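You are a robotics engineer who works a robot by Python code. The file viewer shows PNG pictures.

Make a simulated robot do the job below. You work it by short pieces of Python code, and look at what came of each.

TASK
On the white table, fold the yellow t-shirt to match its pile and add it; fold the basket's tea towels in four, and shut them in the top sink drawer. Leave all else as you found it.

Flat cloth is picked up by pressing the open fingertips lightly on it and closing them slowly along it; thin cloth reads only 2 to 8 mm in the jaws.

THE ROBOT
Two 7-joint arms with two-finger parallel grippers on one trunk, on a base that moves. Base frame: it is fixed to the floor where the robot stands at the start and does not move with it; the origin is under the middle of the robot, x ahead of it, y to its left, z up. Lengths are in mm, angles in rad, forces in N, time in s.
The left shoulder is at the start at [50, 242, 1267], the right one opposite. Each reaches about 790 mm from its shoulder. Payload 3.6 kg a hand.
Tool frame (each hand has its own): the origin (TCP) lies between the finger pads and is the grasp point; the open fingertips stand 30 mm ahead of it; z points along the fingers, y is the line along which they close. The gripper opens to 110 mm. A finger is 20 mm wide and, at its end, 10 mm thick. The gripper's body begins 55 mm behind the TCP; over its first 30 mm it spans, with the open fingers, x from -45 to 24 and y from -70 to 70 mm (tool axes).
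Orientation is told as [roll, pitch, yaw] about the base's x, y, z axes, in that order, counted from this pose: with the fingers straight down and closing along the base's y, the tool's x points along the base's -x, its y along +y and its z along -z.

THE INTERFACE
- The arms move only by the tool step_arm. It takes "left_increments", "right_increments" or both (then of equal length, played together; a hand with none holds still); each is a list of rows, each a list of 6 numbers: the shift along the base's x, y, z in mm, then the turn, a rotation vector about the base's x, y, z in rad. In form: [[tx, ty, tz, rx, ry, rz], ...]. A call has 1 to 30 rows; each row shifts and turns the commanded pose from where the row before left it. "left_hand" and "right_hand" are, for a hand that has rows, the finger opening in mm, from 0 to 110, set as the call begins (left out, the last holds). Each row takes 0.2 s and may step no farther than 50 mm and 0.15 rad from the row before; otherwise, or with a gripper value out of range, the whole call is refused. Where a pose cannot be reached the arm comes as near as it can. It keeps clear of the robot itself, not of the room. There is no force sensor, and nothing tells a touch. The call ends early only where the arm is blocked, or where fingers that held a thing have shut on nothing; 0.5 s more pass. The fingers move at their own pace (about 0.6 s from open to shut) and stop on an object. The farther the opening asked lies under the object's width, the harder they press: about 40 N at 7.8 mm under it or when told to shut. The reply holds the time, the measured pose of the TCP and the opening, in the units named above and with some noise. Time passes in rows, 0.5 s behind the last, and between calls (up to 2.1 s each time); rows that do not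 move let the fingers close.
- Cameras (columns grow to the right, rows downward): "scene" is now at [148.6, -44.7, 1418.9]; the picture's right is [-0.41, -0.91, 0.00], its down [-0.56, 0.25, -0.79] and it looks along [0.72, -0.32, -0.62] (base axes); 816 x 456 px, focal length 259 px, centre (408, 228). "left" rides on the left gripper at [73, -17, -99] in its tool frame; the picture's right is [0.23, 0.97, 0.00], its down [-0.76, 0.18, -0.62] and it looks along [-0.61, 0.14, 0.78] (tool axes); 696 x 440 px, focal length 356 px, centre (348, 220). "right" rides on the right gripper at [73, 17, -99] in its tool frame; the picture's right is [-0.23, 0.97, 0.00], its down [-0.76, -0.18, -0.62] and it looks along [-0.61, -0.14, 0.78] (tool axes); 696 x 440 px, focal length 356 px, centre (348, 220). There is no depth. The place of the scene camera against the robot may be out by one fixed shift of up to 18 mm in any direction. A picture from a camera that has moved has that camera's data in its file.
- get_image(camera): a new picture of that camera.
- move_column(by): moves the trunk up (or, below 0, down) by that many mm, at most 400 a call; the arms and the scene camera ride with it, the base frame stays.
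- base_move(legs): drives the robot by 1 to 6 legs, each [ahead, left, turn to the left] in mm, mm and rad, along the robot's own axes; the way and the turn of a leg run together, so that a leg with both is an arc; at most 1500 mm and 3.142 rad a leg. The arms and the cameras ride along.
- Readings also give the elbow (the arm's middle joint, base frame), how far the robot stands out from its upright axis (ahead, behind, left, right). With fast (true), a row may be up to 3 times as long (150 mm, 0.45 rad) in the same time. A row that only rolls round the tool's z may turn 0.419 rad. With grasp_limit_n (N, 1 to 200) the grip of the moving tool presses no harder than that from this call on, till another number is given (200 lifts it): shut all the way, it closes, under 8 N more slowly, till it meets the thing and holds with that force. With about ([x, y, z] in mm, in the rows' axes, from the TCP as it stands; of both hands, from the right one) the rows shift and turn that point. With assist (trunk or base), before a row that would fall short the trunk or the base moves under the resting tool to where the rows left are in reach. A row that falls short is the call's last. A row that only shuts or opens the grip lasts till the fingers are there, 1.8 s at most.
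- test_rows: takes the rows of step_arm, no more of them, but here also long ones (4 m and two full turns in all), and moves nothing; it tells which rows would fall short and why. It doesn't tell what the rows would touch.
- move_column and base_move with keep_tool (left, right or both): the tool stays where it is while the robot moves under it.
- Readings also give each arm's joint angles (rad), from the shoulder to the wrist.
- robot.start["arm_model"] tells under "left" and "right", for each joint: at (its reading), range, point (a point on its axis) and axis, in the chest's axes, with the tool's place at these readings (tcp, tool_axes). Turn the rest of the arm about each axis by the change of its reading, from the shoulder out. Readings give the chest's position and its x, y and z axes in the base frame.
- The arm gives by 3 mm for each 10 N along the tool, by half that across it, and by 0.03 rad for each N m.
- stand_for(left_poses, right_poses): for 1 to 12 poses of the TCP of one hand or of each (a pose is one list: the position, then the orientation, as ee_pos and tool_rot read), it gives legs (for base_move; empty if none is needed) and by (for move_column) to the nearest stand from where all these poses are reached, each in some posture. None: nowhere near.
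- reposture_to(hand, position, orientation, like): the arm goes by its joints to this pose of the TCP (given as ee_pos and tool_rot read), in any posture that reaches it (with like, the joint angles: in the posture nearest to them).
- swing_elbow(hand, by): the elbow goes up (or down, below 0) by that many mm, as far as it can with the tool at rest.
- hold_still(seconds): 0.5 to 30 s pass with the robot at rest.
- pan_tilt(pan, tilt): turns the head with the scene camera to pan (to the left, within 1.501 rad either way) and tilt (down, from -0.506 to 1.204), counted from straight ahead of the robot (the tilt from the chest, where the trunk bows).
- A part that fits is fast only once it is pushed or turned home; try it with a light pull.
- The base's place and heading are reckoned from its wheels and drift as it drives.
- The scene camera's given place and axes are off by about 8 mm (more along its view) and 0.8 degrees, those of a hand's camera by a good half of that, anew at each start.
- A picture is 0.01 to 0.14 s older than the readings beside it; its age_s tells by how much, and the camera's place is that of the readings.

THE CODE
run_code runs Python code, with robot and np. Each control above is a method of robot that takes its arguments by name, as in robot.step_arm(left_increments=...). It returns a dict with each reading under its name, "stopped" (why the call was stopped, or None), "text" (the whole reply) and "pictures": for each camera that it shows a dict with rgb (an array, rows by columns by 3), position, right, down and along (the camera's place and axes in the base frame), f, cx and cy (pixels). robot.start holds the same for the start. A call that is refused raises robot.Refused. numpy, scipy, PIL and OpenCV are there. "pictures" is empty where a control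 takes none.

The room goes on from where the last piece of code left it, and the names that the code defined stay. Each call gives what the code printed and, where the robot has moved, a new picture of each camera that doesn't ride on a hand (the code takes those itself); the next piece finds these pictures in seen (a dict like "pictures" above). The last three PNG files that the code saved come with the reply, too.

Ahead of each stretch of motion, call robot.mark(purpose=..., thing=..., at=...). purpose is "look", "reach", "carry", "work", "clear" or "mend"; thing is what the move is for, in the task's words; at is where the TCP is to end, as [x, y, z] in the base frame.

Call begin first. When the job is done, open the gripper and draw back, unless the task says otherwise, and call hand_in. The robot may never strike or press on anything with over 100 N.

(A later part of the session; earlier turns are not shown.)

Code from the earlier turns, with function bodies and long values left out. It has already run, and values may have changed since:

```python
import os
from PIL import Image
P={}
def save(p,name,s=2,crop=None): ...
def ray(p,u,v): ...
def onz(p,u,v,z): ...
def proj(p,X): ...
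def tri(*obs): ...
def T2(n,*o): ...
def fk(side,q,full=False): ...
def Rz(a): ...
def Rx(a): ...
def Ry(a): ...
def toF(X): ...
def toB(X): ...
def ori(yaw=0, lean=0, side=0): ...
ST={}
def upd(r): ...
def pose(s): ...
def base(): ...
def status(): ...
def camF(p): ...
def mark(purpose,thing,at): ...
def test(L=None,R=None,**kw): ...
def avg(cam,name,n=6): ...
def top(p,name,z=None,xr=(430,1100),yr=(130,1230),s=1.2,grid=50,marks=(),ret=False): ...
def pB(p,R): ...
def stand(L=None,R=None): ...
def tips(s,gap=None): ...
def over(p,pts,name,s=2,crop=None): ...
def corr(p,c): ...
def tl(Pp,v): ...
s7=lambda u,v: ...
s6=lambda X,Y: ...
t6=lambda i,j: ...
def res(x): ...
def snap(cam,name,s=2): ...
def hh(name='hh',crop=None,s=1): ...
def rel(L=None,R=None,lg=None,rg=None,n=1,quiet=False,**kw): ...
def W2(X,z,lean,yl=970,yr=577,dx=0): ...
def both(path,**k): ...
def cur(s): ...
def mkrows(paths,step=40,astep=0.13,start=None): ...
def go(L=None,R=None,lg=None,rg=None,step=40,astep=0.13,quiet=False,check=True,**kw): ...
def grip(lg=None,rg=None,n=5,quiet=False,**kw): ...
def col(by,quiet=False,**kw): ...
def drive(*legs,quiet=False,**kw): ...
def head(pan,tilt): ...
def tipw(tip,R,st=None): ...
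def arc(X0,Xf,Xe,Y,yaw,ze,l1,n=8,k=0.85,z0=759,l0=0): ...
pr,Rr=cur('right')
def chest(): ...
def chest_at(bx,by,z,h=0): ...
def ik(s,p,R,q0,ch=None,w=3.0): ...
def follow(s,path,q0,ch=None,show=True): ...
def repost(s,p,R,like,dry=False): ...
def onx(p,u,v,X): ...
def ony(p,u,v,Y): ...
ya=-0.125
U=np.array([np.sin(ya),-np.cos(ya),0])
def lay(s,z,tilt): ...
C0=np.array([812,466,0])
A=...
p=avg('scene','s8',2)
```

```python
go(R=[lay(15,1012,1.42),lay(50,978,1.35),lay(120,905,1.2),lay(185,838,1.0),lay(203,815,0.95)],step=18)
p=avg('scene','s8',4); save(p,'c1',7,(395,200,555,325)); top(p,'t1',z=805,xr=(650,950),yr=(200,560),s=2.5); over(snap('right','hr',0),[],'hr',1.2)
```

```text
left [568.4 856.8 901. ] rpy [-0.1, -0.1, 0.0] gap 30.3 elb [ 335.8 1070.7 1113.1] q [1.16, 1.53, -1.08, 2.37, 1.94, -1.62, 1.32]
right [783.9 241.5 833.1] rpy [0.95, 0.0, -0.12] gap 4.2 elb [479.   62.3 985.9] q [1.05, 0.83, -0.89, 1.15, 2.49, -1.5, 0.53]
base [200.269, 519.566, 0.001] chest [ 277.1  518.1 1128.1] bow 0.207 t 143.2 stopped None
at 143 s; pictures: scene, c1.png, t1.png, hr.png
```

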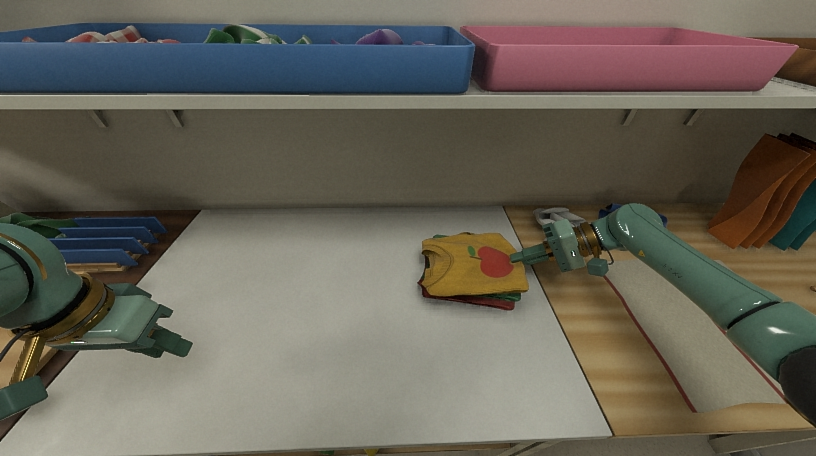

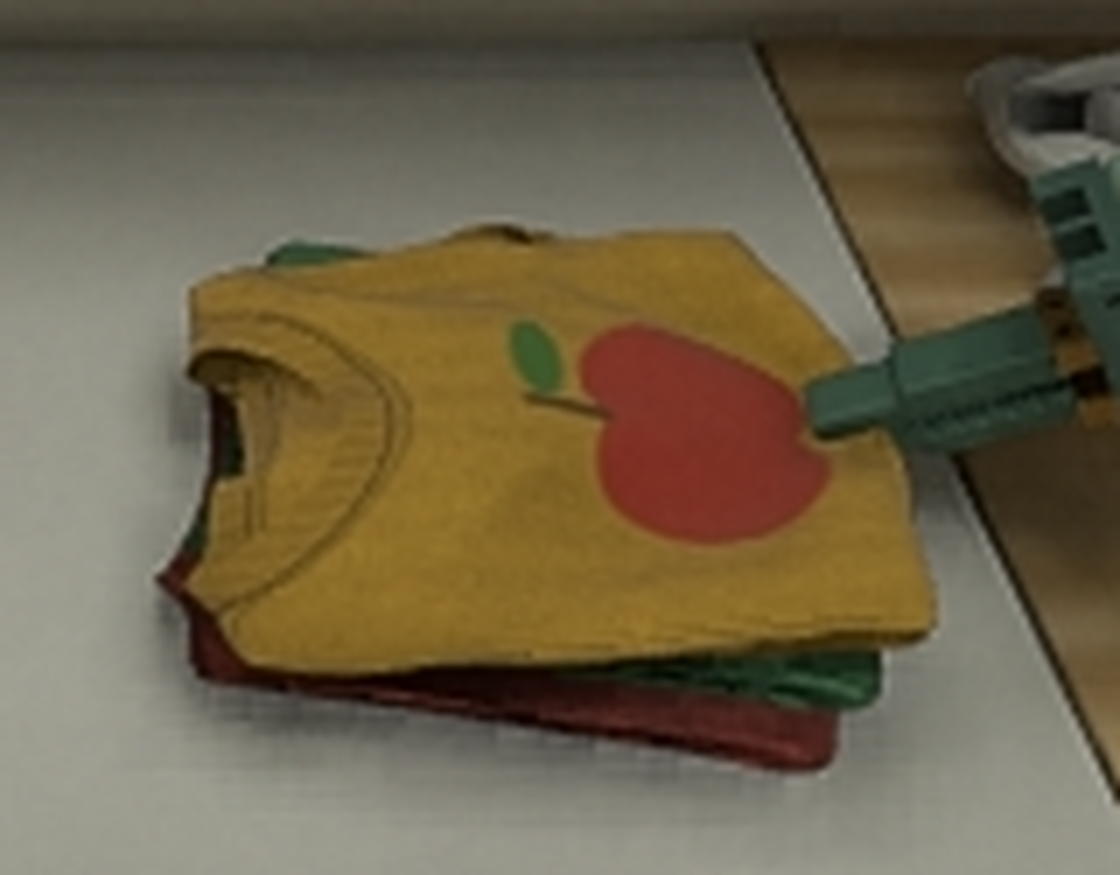

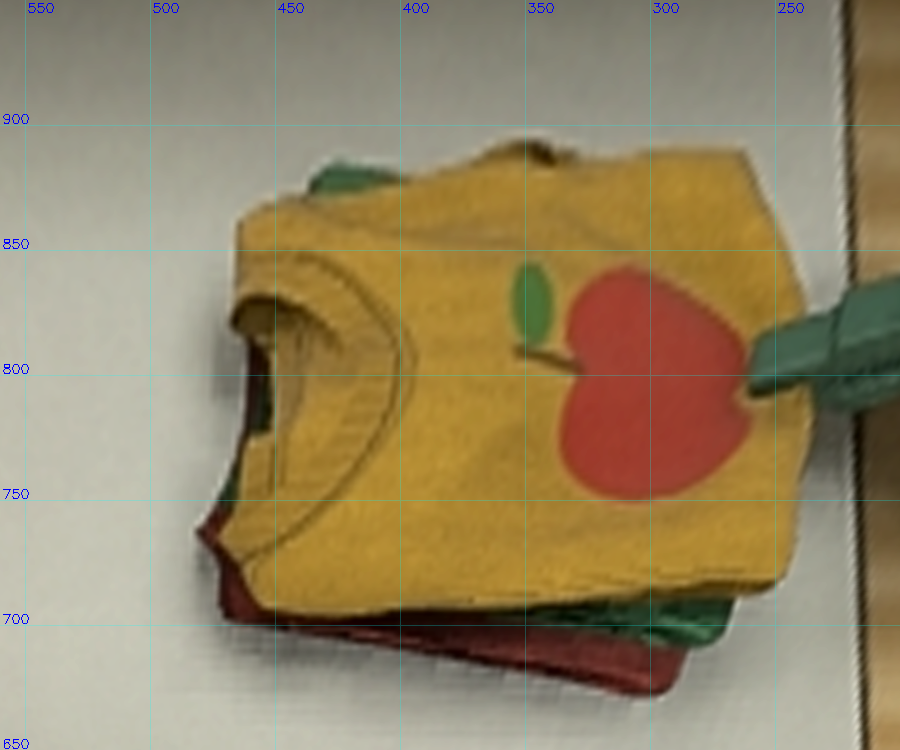

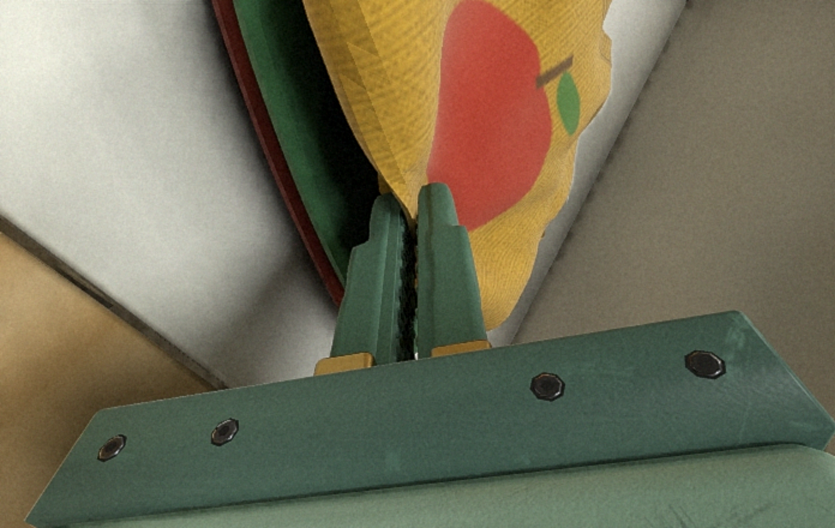

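```python
mark('reach','yellow t-shirt',[800,545,860])
go(L=[([700,680,885],ori(-0.9,0,-0.3)),([800,545,860],ori(-np.pi/2,0,-0.55))],lg=100)
p=snap('left','hl',0); im=over(p,[],None,2); Image.fromarray(im[::-1,::-1]).save('hl.png')
a=P['s8']
print('leaf',tri((a,395+535/7,200+357/7),(P['hr'],569/1.2,103/1.2)))
```

```text
left [799.6 543.7 860.2] rpy [-0.0, -0.54, -1.57] gap 100.5 elb [570.2 813.5 981.8] q [1.24, 0.25, -0.95, 1.21, 1.83, -1.69, -0.33]
right [784.4 241.5 832.6] rpy [0.95, 0.0, -0.12] gap 4.2 elb [479.9  63.3 985.9] q [1.05, 0.82, -0.89, 1.14, 2.49, -1.5, 0.53]
base [200.269, 519.566, 0.001] chest [ 277.3  517.9 1128.1] bow 0.207 t 146.4 stopped None
leaf (array([799.6, 358.3, 835. ]), [array([-0.1,  0.6]), array([1.7, 1.9])])
at 146 s; pictures: scene, hl.png
```

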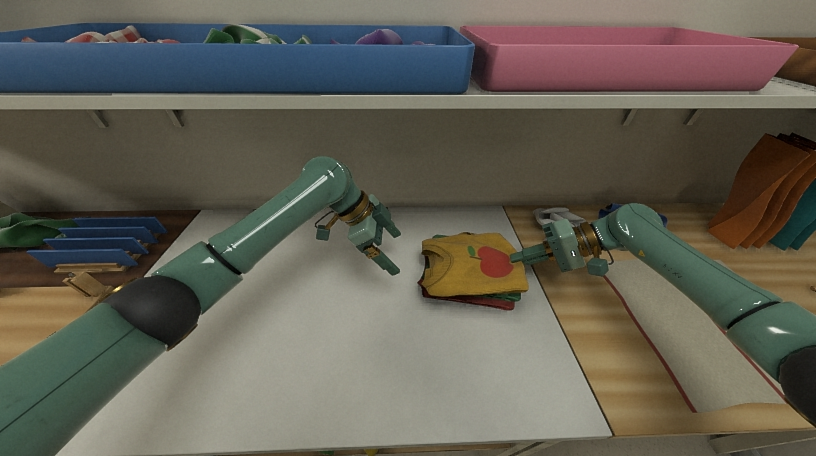

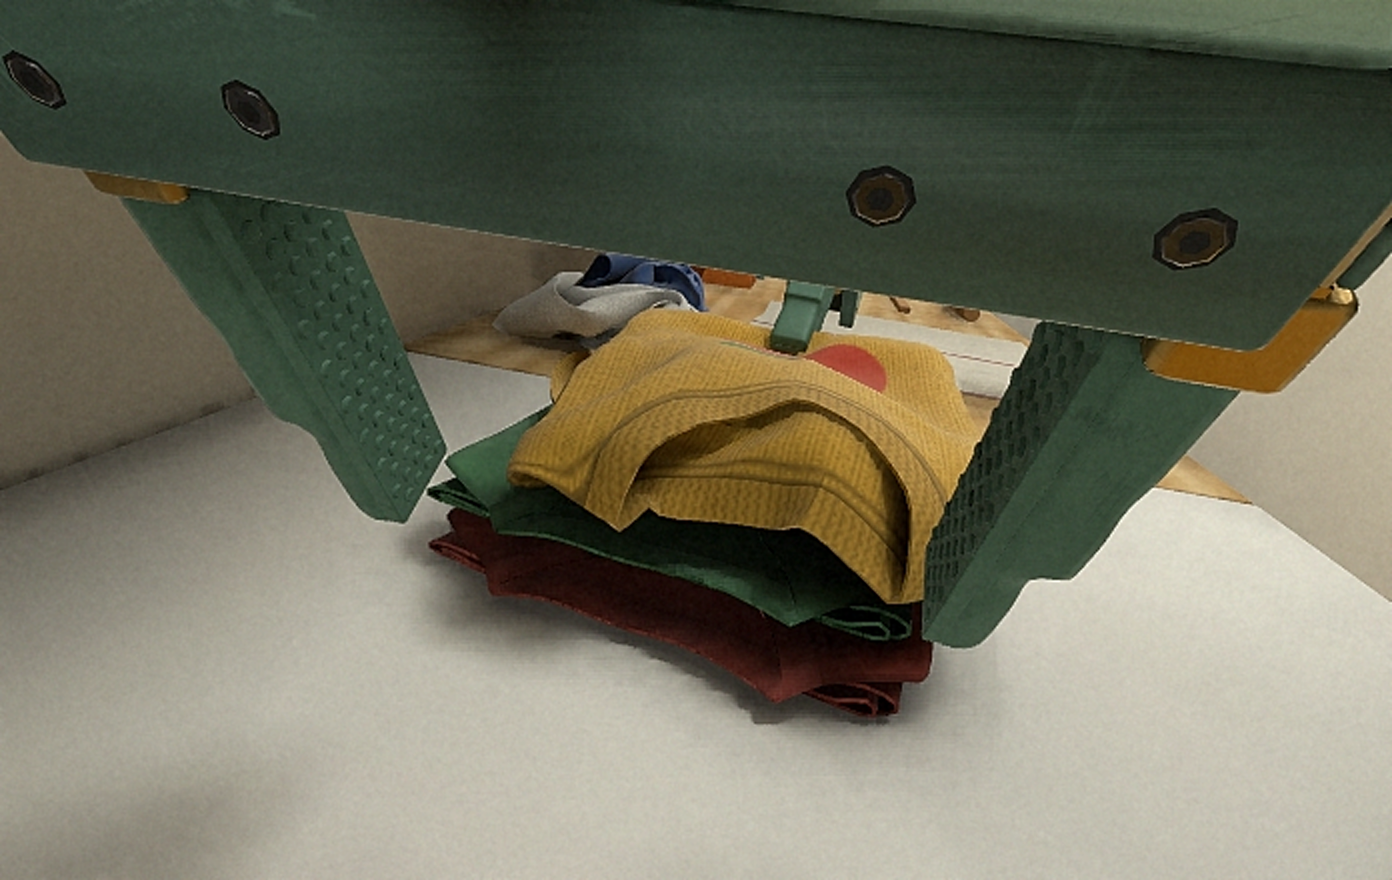

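```python
mark('mend','yellow t-shirt',[735,620,800])
go(L=[([680,700,880],ori(-np.pi/2,0,-0.3)),([600,820,880],ori(-np.pi/2,0,-0.1))],R=[lay(170,860,1.05),lay(110,925,1.25)],lg=46,step=30,quiet=True)
go(R=[lay(40,995,1.4),lay(15,1025,1.42),tipw([760,470,1030],Rz(ya)@ori(0,0,1.38)),tipw([700,500,1032],Rz(ya)@ori(0,0,0.9)),tipw([630,560,1020],ori(0.7,0,0.3)),tipw([570,610,1000],ori(np.pi/2,-0.05))],step=25,astep=0.11)
p=avg('scene','s8',3); save(p,'c1',4,(220,200,560,456))
```

```text
left [601.1 820.  880. ] rpy [-0.01, -0.1, -1.57] gap 46.4 elb [ 400.8 1047.6 1058. ] q [1.08, 1.24, -0.98, 2.22, 2.03, -1.89, -0.06]
right [ 571.2  611.3 1030.5] rpy [0.05, 0.0, 1.57] gap 3.9 elb [ 599.4  323.9 1189. ] q [1.98, -0.06, -1.45, 1.65, 2.51, -2.03, 0.85]
base [200.269, 519.566, 0.001] chest [ 277.4  518.3 1127.9] bow 0.207 t 157.5 stopped None
at 160 s; pictures: scene, c1.png
```

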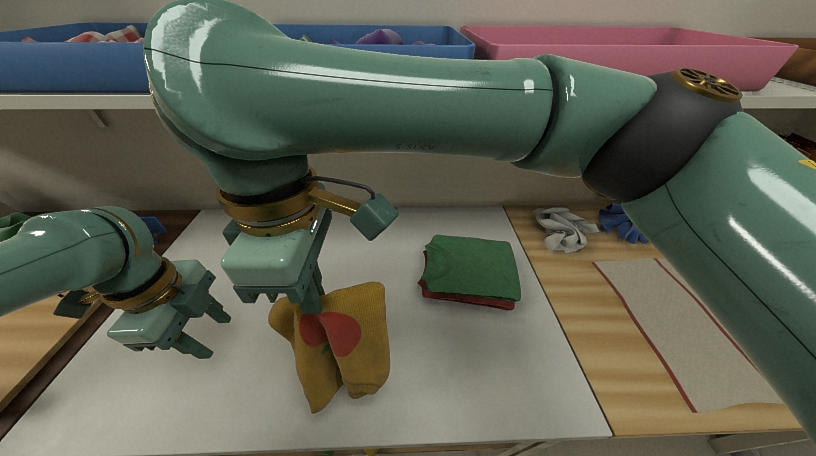

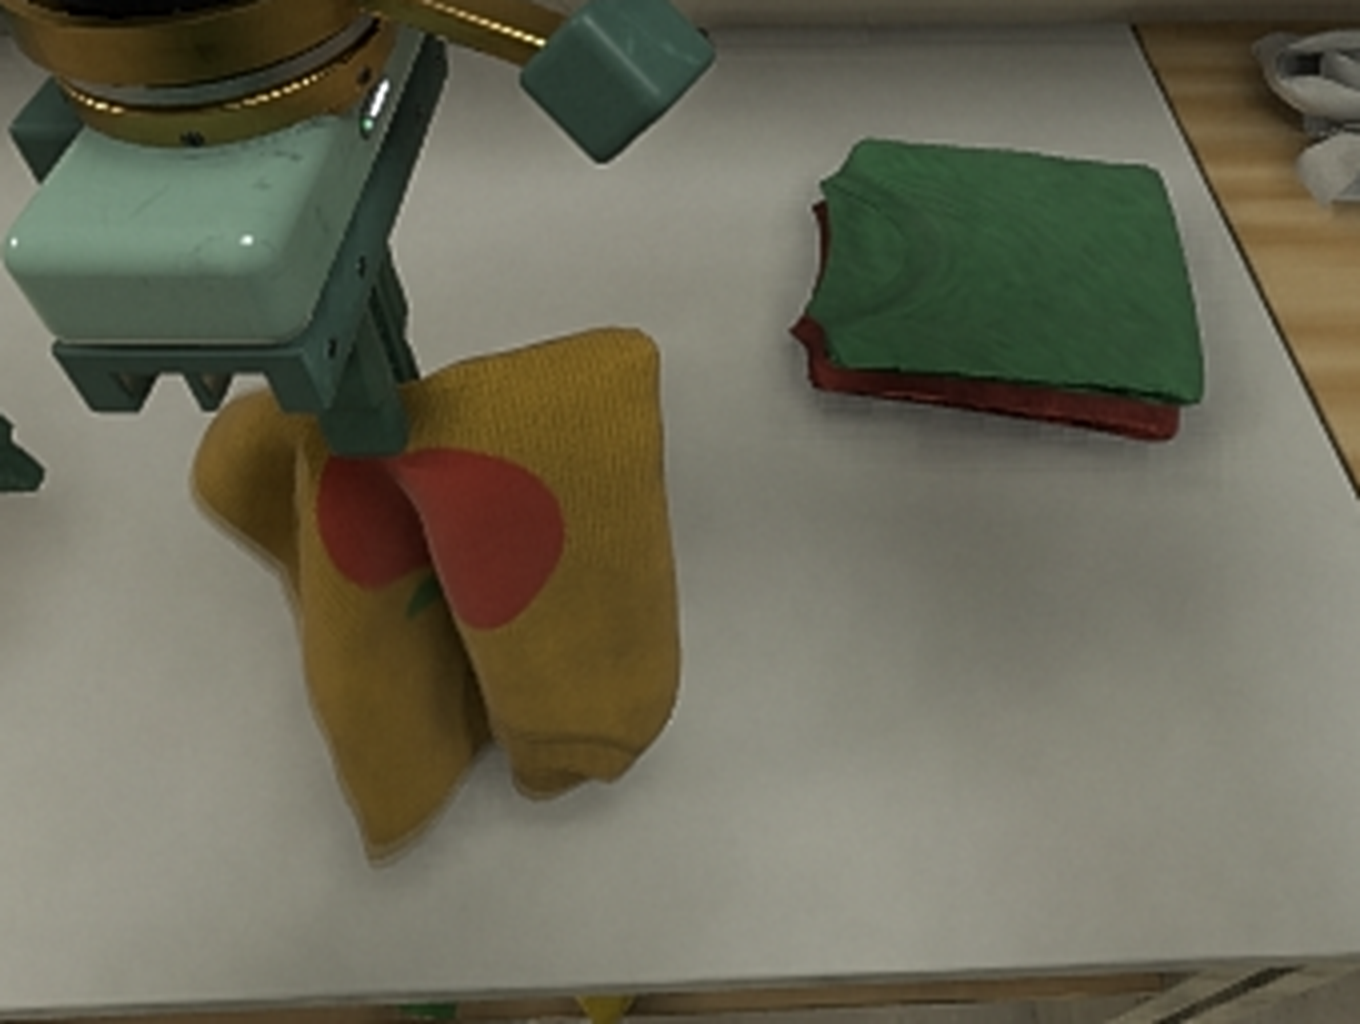

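```python
Rr=ori(np.pi/2,-0.05)
go(R=[tipw([535,600,985],Rr),tipw([580,600,945],Rr),tipw([680,600,850],Rr),tipw([750,600,790],ori(np.pi/2,-0.15)),tipw([770,600,773],ori(np.pi/2,-0.2))],step=22,quiet=True)
pr,Rr=cur('right')
go(R=[(pr+[0,0,1],Rr),(pr+[0,0,3],Rr),(pr+[4,0,6],Rr),(pr+[12,0,45],ori(np.pi/2,-0.1)),([770,520,850],ori(np.pi/2))],rg=46)
p=avg('scene','s8',3); top(p,'t1',z=775,xr=(500,850),yr=(450,760),s=3); over(snap('right','hr',0),[],'hr',1.2)
```

```text
Traceback (most recent call last):
  File "code49", line 2, in <module>
    go(R=[tipw([535,600,985],Rr),tipw([580,600,945],Rr),tipw([680,600,850],Rr),tipw([750,600,790],ori(np.pi/2,-0.15)),tipw([770,600,773],ori(np.pi/2,-0.2))],step=22,quiet=True)
    ~~^^^^^^^^^^^^^^^^^^^^^^^^^^^^^^^^^^^^^^^^^^^^^^^^^^^^^^^^^^^^^^^^^^^^^^^^^^^^^^^^^^^^^^^^^^^^^^^^^^^^^^^^^^^^^^^^^^^^^^^^^^^^^^^^^^^^^^^^^^^^^^^^^^^^^^^^^^^^^^^^^^^^^^^^^^
  File "code22", line 24, in go
    if 'every row is in reach' not in t: raise RuntimeError(t)
                                         ^^^^^^^^^^^^^^^^^^^^^
RuntimeError: right hand would fall short: row 5 (row 5: joint 2 at its end (1 is at the shoulder); short by 22.0 mm and 0.035 rad; the last pose is in reach with the trunk moved by -150.0 mm; with assist the robot looks for a place from which the rows are in reach)
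at 161 s; pictures: scene
```

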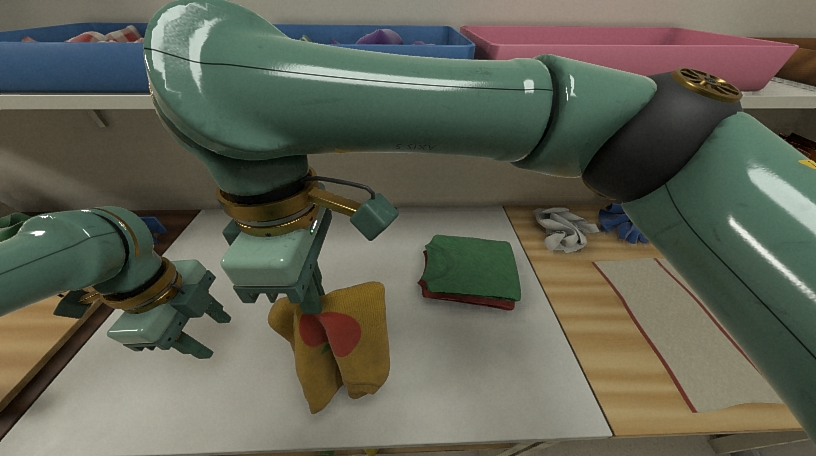

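```python
Rr=ori(np.pi/2,-0.05)
go(R=[tipw([520,595,985],Rr),tipw([565,595,945],Rr),tipw([660,595,850],Rr),tipw([728,595,790],Rr),tipw([745,595,773],Rr)],step=22,quiet=True)
pr,Rr=cur('right')
go(R=[(pr+[0,0,1],Rr),(pr+[0,0,3],Rr),(pr+[4,0,6],Rr),(pr+[12,0,45],ori(np.pi/2,0)),([750,515,850],ori(np.pi/2))],rg=46)
p=avg('scene','s8',3); top(p,'t1',z=775,xr=(500,850),yr=(450,760),s=3); over(snap('right','hr',0),[],'hr',1.2)
```

```text
left [601.  820.  880.1] rpy [-0.01, -0.1, -1.57] gap 46.4 elb [ 399.8 1047.6 1058.1] q [1.08, 1.24, -0.98, 2.22, 2.03, -1.89, -0.06]
right [750.1 515.  850. ] rpy [0.01, -0.0, 1.57] gap 45.9 elb [ 598.3  268.4 1043.1] q [1.5, 0.12, -1.42, 1.25, 1.91, -1.94, 0.17]
base [200.269, 519.566, 0.001] chest [ 276.8  518.1 1129. ] bow 0.206 t 167.0 stopped None
at 167 s; pictures: scene, t1.png, hr.png
```

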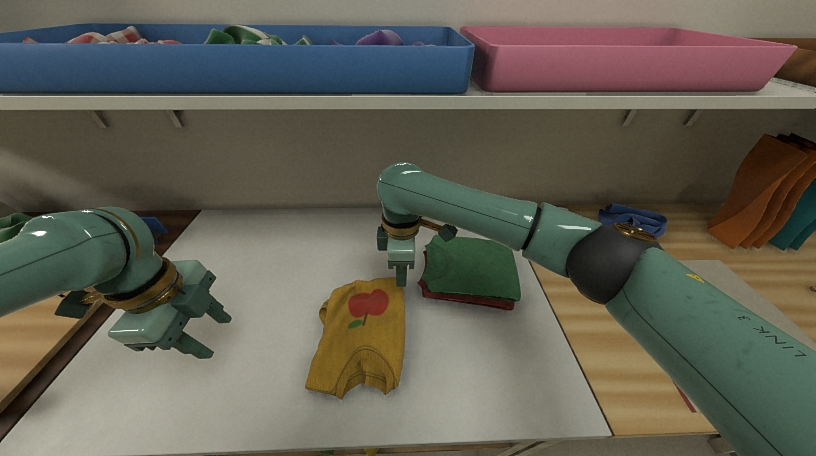

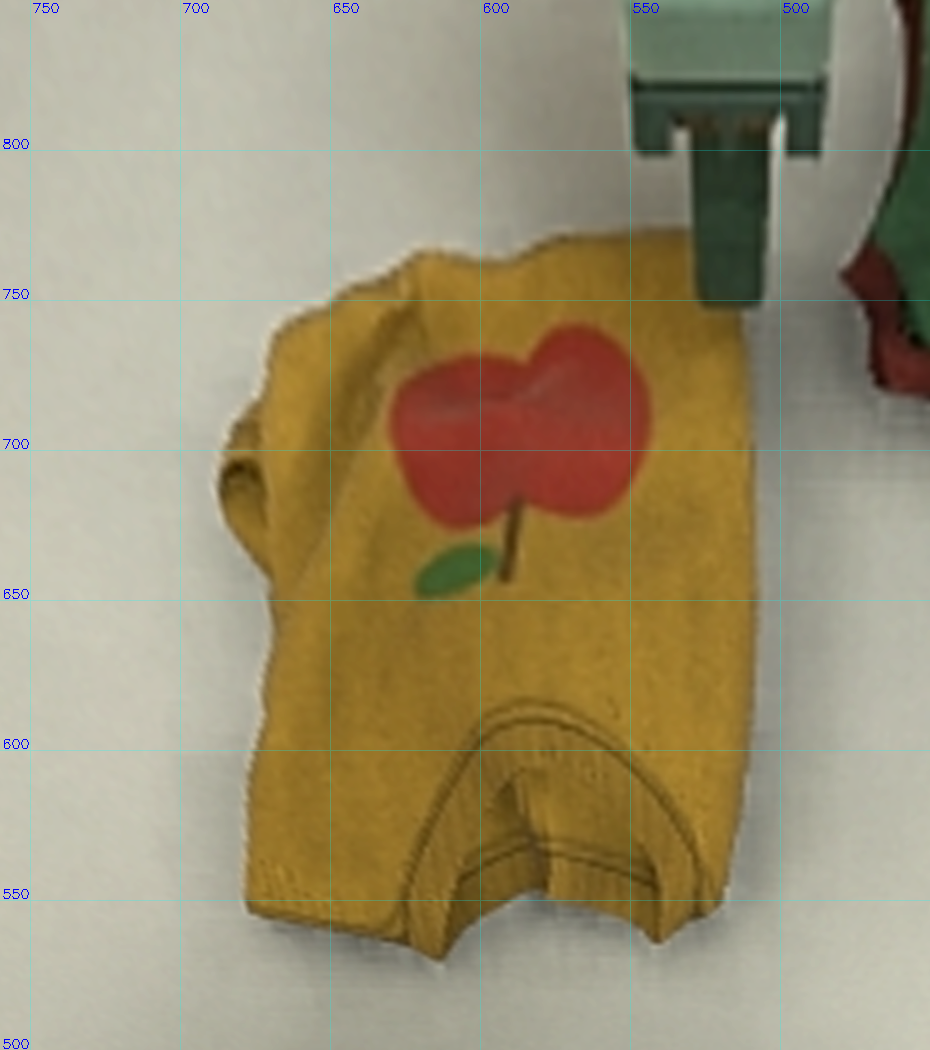

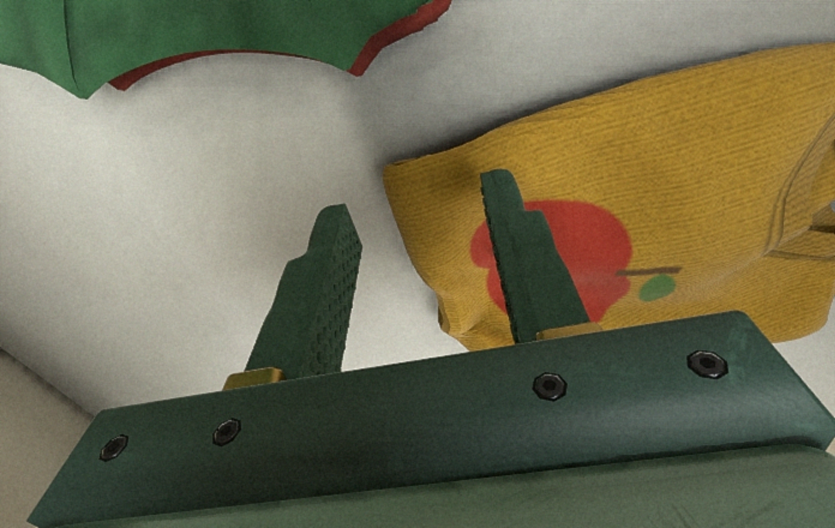

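```python
mark('reach','yellow t-shirt',[738,655,840])
go(L=[([690,740,865],ori(-1.4,0,-0.15)),([738,665,845],ori(-1.35,0,-0.15))],R=[([755,520,845],ori(np.pi/2,0,0.05)),([757,520,840],ori(np.pi/2,0,0.1))])
hh(s=1.3); p=avg('scene','s8',3); top(p,'t1',z=775,xr=(500,850),yr=(450,760),s=2.5)
```

```text
left [739.  664.4 844.7] rpy [-0.04, -0.14, -1.35] gap 46.4 elb [545.4 903.5 999. ] q [1.27, 0.56, -1.12, 1.62, 1.89, -1.98, 0.23]
right [757.  520.7 840.2] rpy [0.01, -0.09, 1.57] gap 45.9 elb [ 595.   263.  1028.8] q [1.45, 0.13, -1.37, 1.24, 1.86, -1.85, 0.08]
base [200.269, 519.566, 0.001] chest [ 277.6  518.  1127.6] bow 0.208 t 168.8 stopped None
at 169 s; pictures: scene, hh.png, t1.png
```

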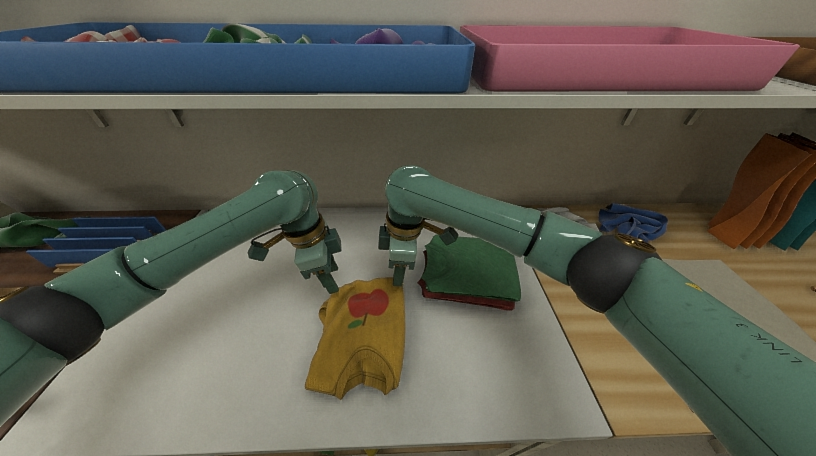

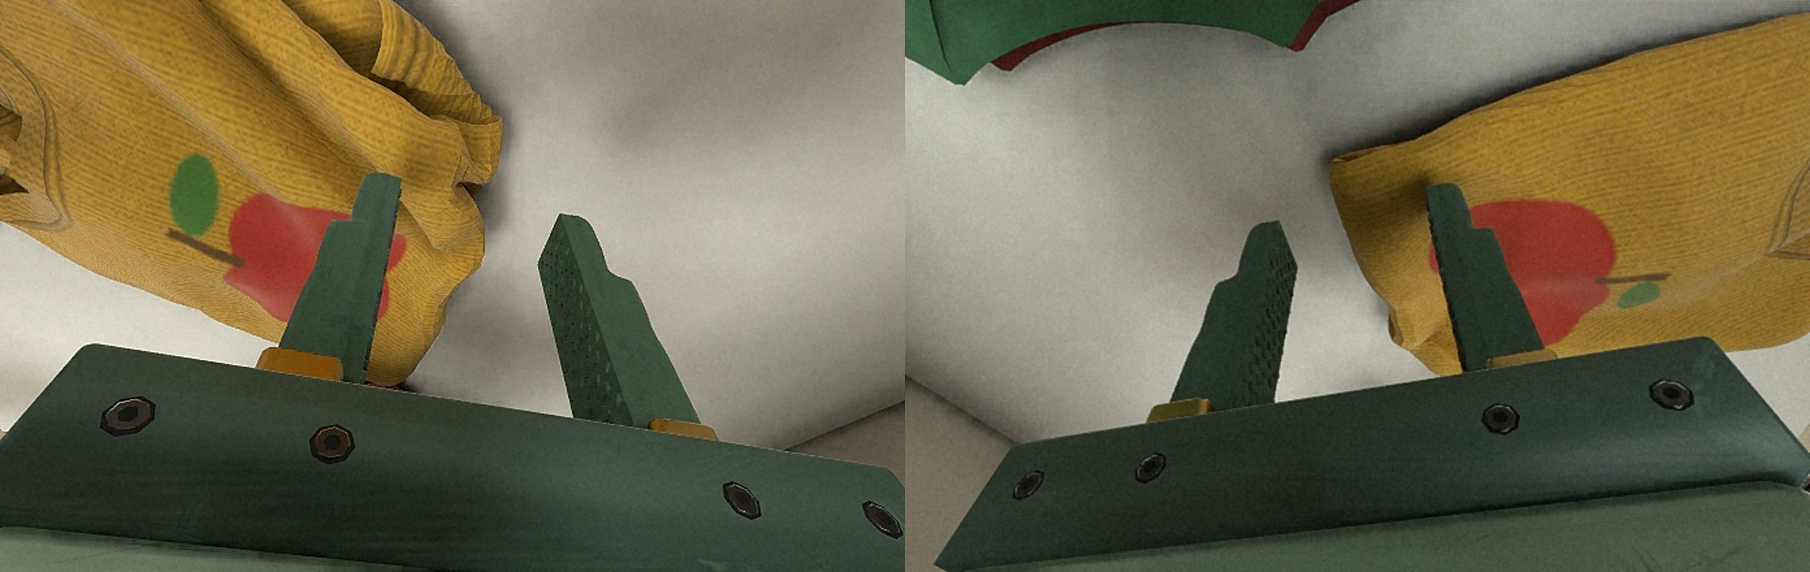

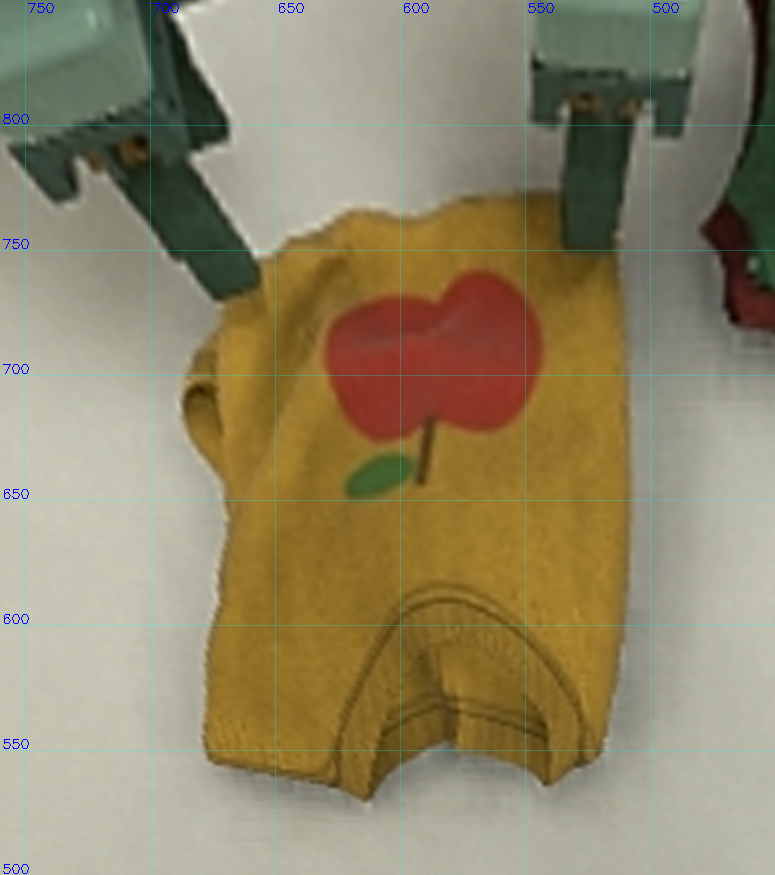

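```python
top(P['hl'],'t1',z=772,xr=(620,800),yr=(570,730),s=4,grid=20)
print(tri((P['hl'],501/1.3,122/1.3),(P['s8'],*proj(P['s8'],[738,669,775]))))
print(tri((P['hr'],(1331-905)/1.3,160/1.3),(P['s8'],*proj(P['s8'],[772,513,775]))),onz(P['hr'],(1331-905)/1.3,160/1.3,770))
im=over(P['hl'],[],None,4,(200,0,450,220)); Image.fromarray(im).save('c1.png')
```

```text
(array([742. , 671.5, 768. ]), [array([0.6, 1.2]), array([-0.2,  0.2])])
(array([763.5, 511.9, 784.8]), [array([-1.4,  3.2]), array([0.4, 0.5])]) [764.8 518.3 770. ]
at 169 s; pictures: t1.png, c1.png
```

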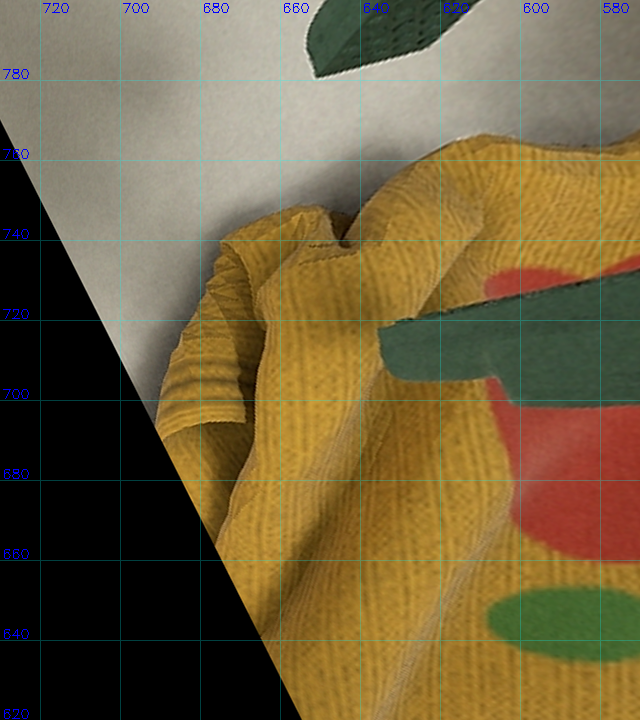

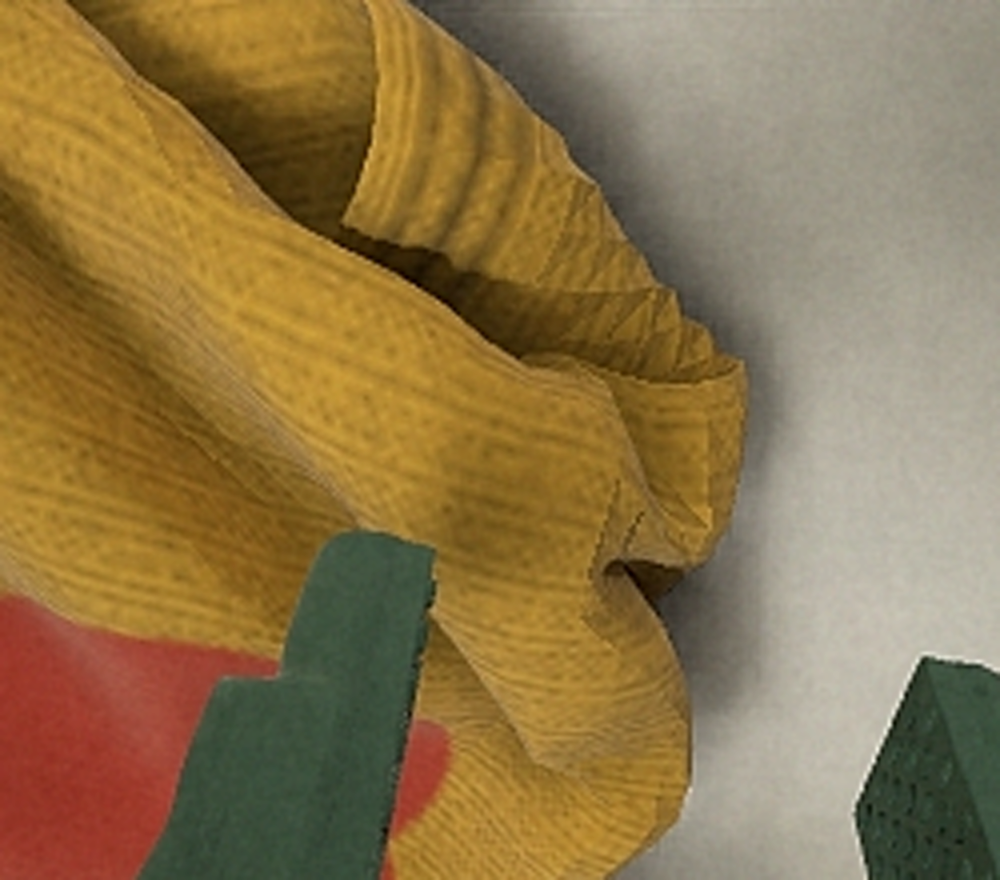

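```python
mark('mend','yellow t-shirt',[578,660,790])
oL,oR=ori(-np.pi/2,0,-0.06),ori(np.pi/2,0,0.06)
go(L=[([650,668,850],oL),tipw([579,660,800],oL)],R=[([650,525,850],oR),tipw([583,531,800],oR)],lg=42,rg=42)
hh(s=1.3); top(P['hl'],'t1',z=768,xr=(510,660),yr=(590,710),s=4,grid=20,marks=tips('left')); top(P['hr'],'t2',z=768,xr=(510,660),yr=(480,600),s=4,grid=20,marks=tips('right'))
Image.fromarray(np.hstack([np.array(Image.open('t1.png')),np.array(Image.open('t2.png'))])).save('t2.png'); os.remove('t1.png')
```

```text
left [579.1 662.4 830.3] rpy [0.0, -0.06, -1.57] gap 42.3 elb [502.8 952.  987.8] q [1.16, 0.75, -1.28, 2.25, 1.83, -2.04, 0.52]
right [582.4 529.2 830.6] rpy [0.0, -0.06, 1.57] gap 41.8 elb [ 588.6  228.1 1023. ] q [1.45, 0.25, -1.59, 1.94, 1.82, -1.86, 0.71]
base [200.269, 519.566, 0.001] chest [ 277.4  517.9 1127.9] bow 0.207 t 170.2 stopped None
at 170 s; pictures: scene, hh.png, t2.png
```

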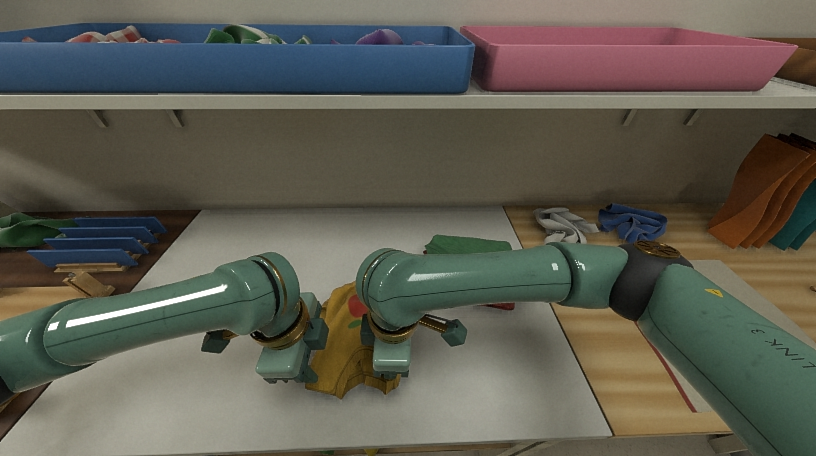

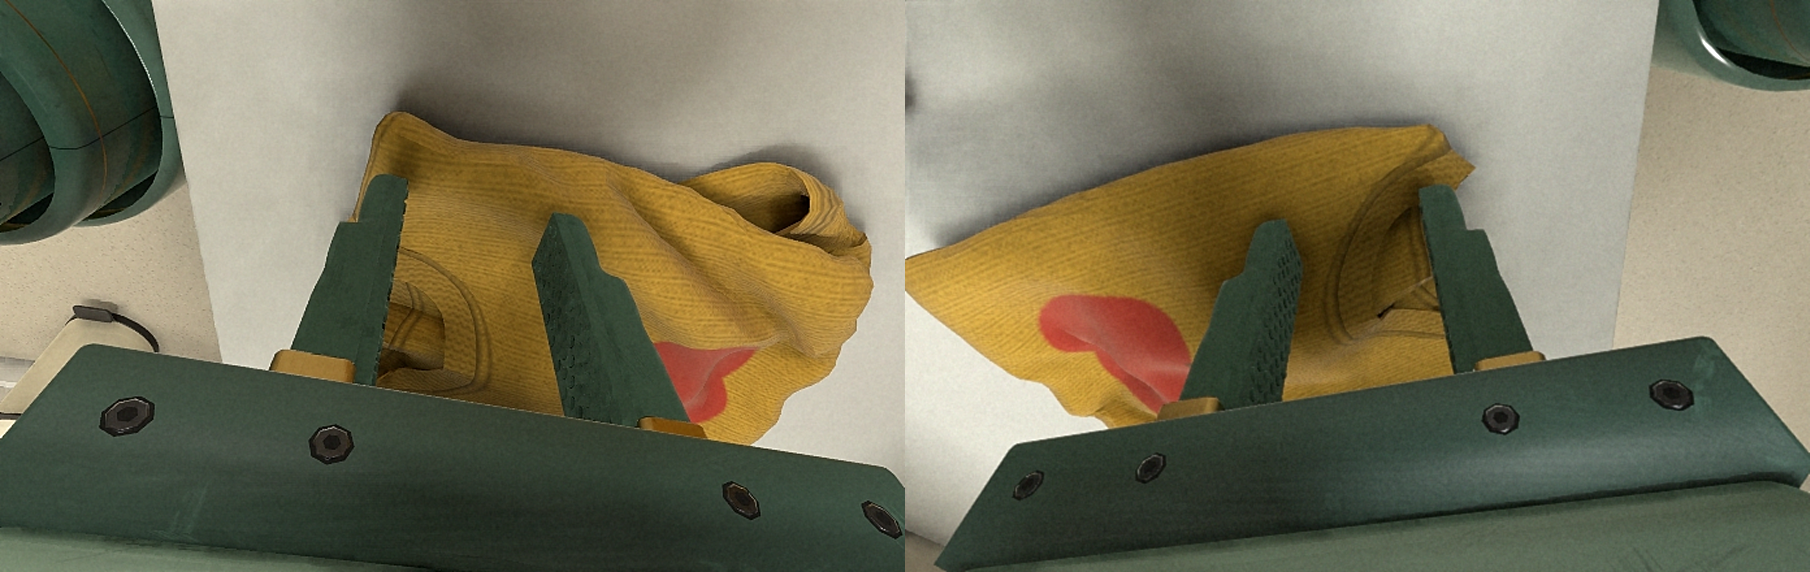

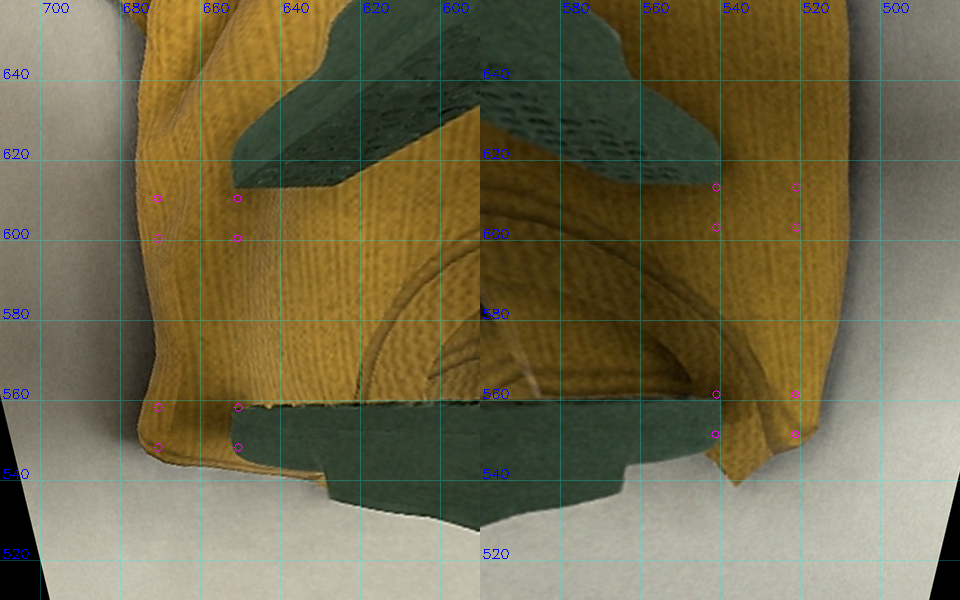

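```python
go(L=[tipw([578,660,772],oL),tipw([578,660,757],oL,8)],R=[tipw([581,528,772],oR),tipw([581,528,757],oR,8)])
grip(0,0,n=4,grasp_limit_n=35)
go(L=[tipw([576,664,790],oL),tipw([570,685,860],ori(-np.pi/2,0,-0.1))],R=[tipw([578,528,790],oR),tipw([570,535,860],ori(np.pi/2,0,0.1))],step=20)
hh(s=1.2)
```

```text
left [578.3 661.7 791.1] rpy [0.0, -0.06, -1.57] gap 42.3 elb [488.1 948.4 964.9] q [1.05, 0.74, -1.28, 2.19, 1.67, -1.97, 0.42]
right [580.5 526.7 793.3] rpy [-0.01, -0.06, 1.57] gap 41.8 elb [575.7 225.6 993. ] q [1.34, 0.26, -1.6, 1.9, 1.7, -1.83, 0.65]
base [200.269, 519.566, 0.001] chest [ 275.5  517.9 1128.2] bow 0.205 t 171.1 stopped None
left [578.3 661.3 791.3] rpy [0.01, -0.06, -1.58] gap 5.8 elb [489.1 948.5 965.1] q [1.05, 0.74, -1.29, 2.19, 1.67, -1.97, 0.42]
right [581.6 526.5 792.4] rpy [-0.0, -0.06, 1.57] gap 2.7 elb [576.  225.7 992.1] q [1.34, 0.26, -1.6, 1.9, 1.7, -1.83, 0.65]
base [200.269, 519.566, 0.001] chest [ 276.1  517.5 1127.7] bow 0.206 t 173.3 stopped None
left [570.6 687.6 890.8] rpy [-0.0, -0.1, -1.57] gap 5.8 elb [ 495.3  982.4 1031.2] q [1.29, 0.88, -1.21, 2.36, 2.04, -2.05, 0.52]
right [570.1 532.5 891.3] rpy [0.0, -0.1, 1.57] gap 2.7 elb [ 599.   226.3 1061.1] q [1.56, 0.25, -1.52, 2.04, 1.98, -1.9, 0.81]
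base [200.269, 519.566, 0.001] chest [ 277.2  518.  1128.6] bow 0.207 t 175.2 stopped None
at 176 s; pictures: scene, hh.png
```

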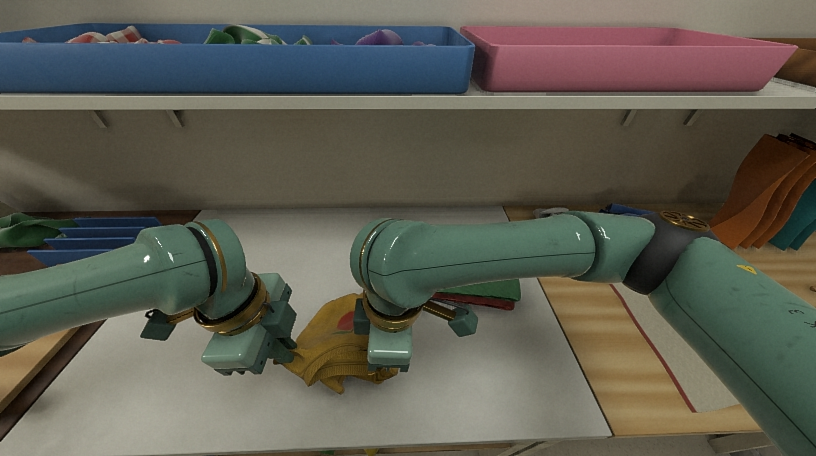

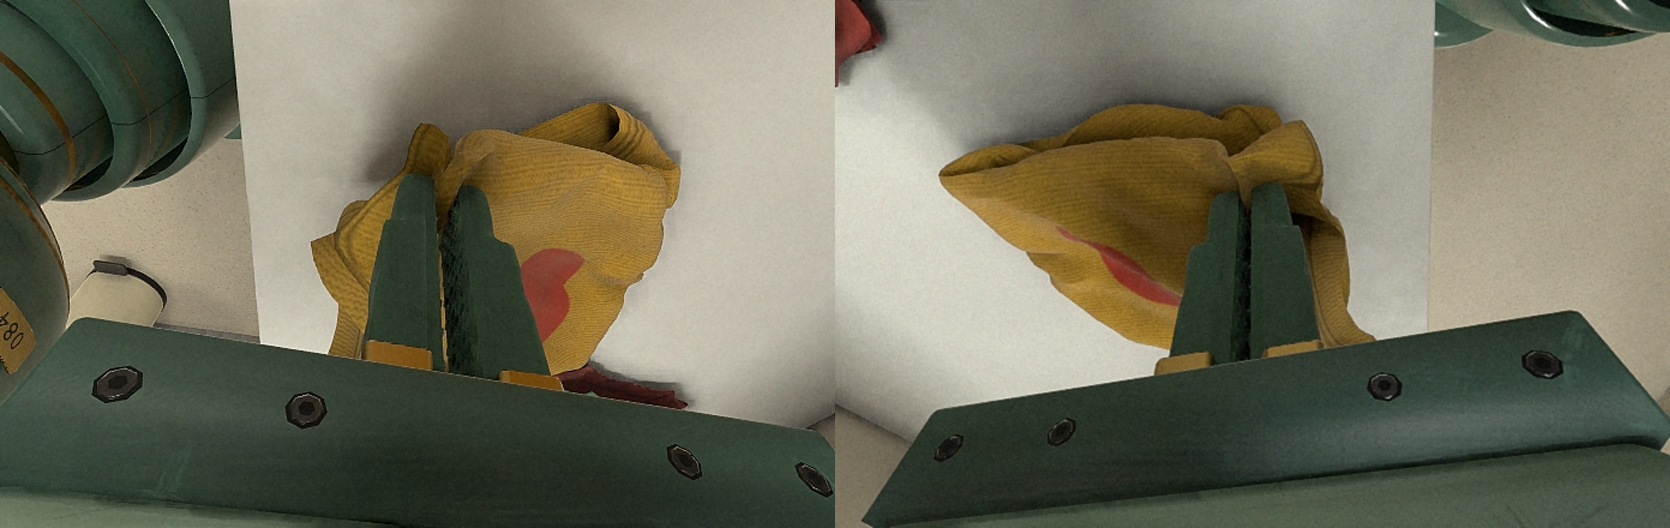

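```python
col(310,quiet=True)
drive([15,170,0],quiet=True)
go(L=[tipw([540,782,1165],ori(-np.pi/2,0,-0.1))],R=[tipw([540,618,1165],ori(np.pi/2,0,0.1))],step=25)
head(0,1.0)
p=avg('scene','s8',2); save(p,'c1',4,(280,120,540,400)); hh(s=1.2)
```

```text
left [ 540.   782.8 1195.4] rpy [0.0, -0.11, -1.57] gap 5.8 elb [ 508.9 1090.5 1389.8] q [1.41, 0.63, -1.57, 2.2, 1.93, -1.76, 0.54]
right [ 539.6  615.4 1194.5] rpy [-0.0, -0.1, 1.58] gap 2.7 elb [ 525.5  310.7 1440. ] q [1.62, 0.54, -1.8, 2.16, 1.91, -1.52, 0.5]
base [218.075, 687.484, 0.0] chest [ 224.6  690.1 1437.6] bow 0.015 t 184.7 stopped None
at 189 s; pictures: scene, c1.png, hh.png
```

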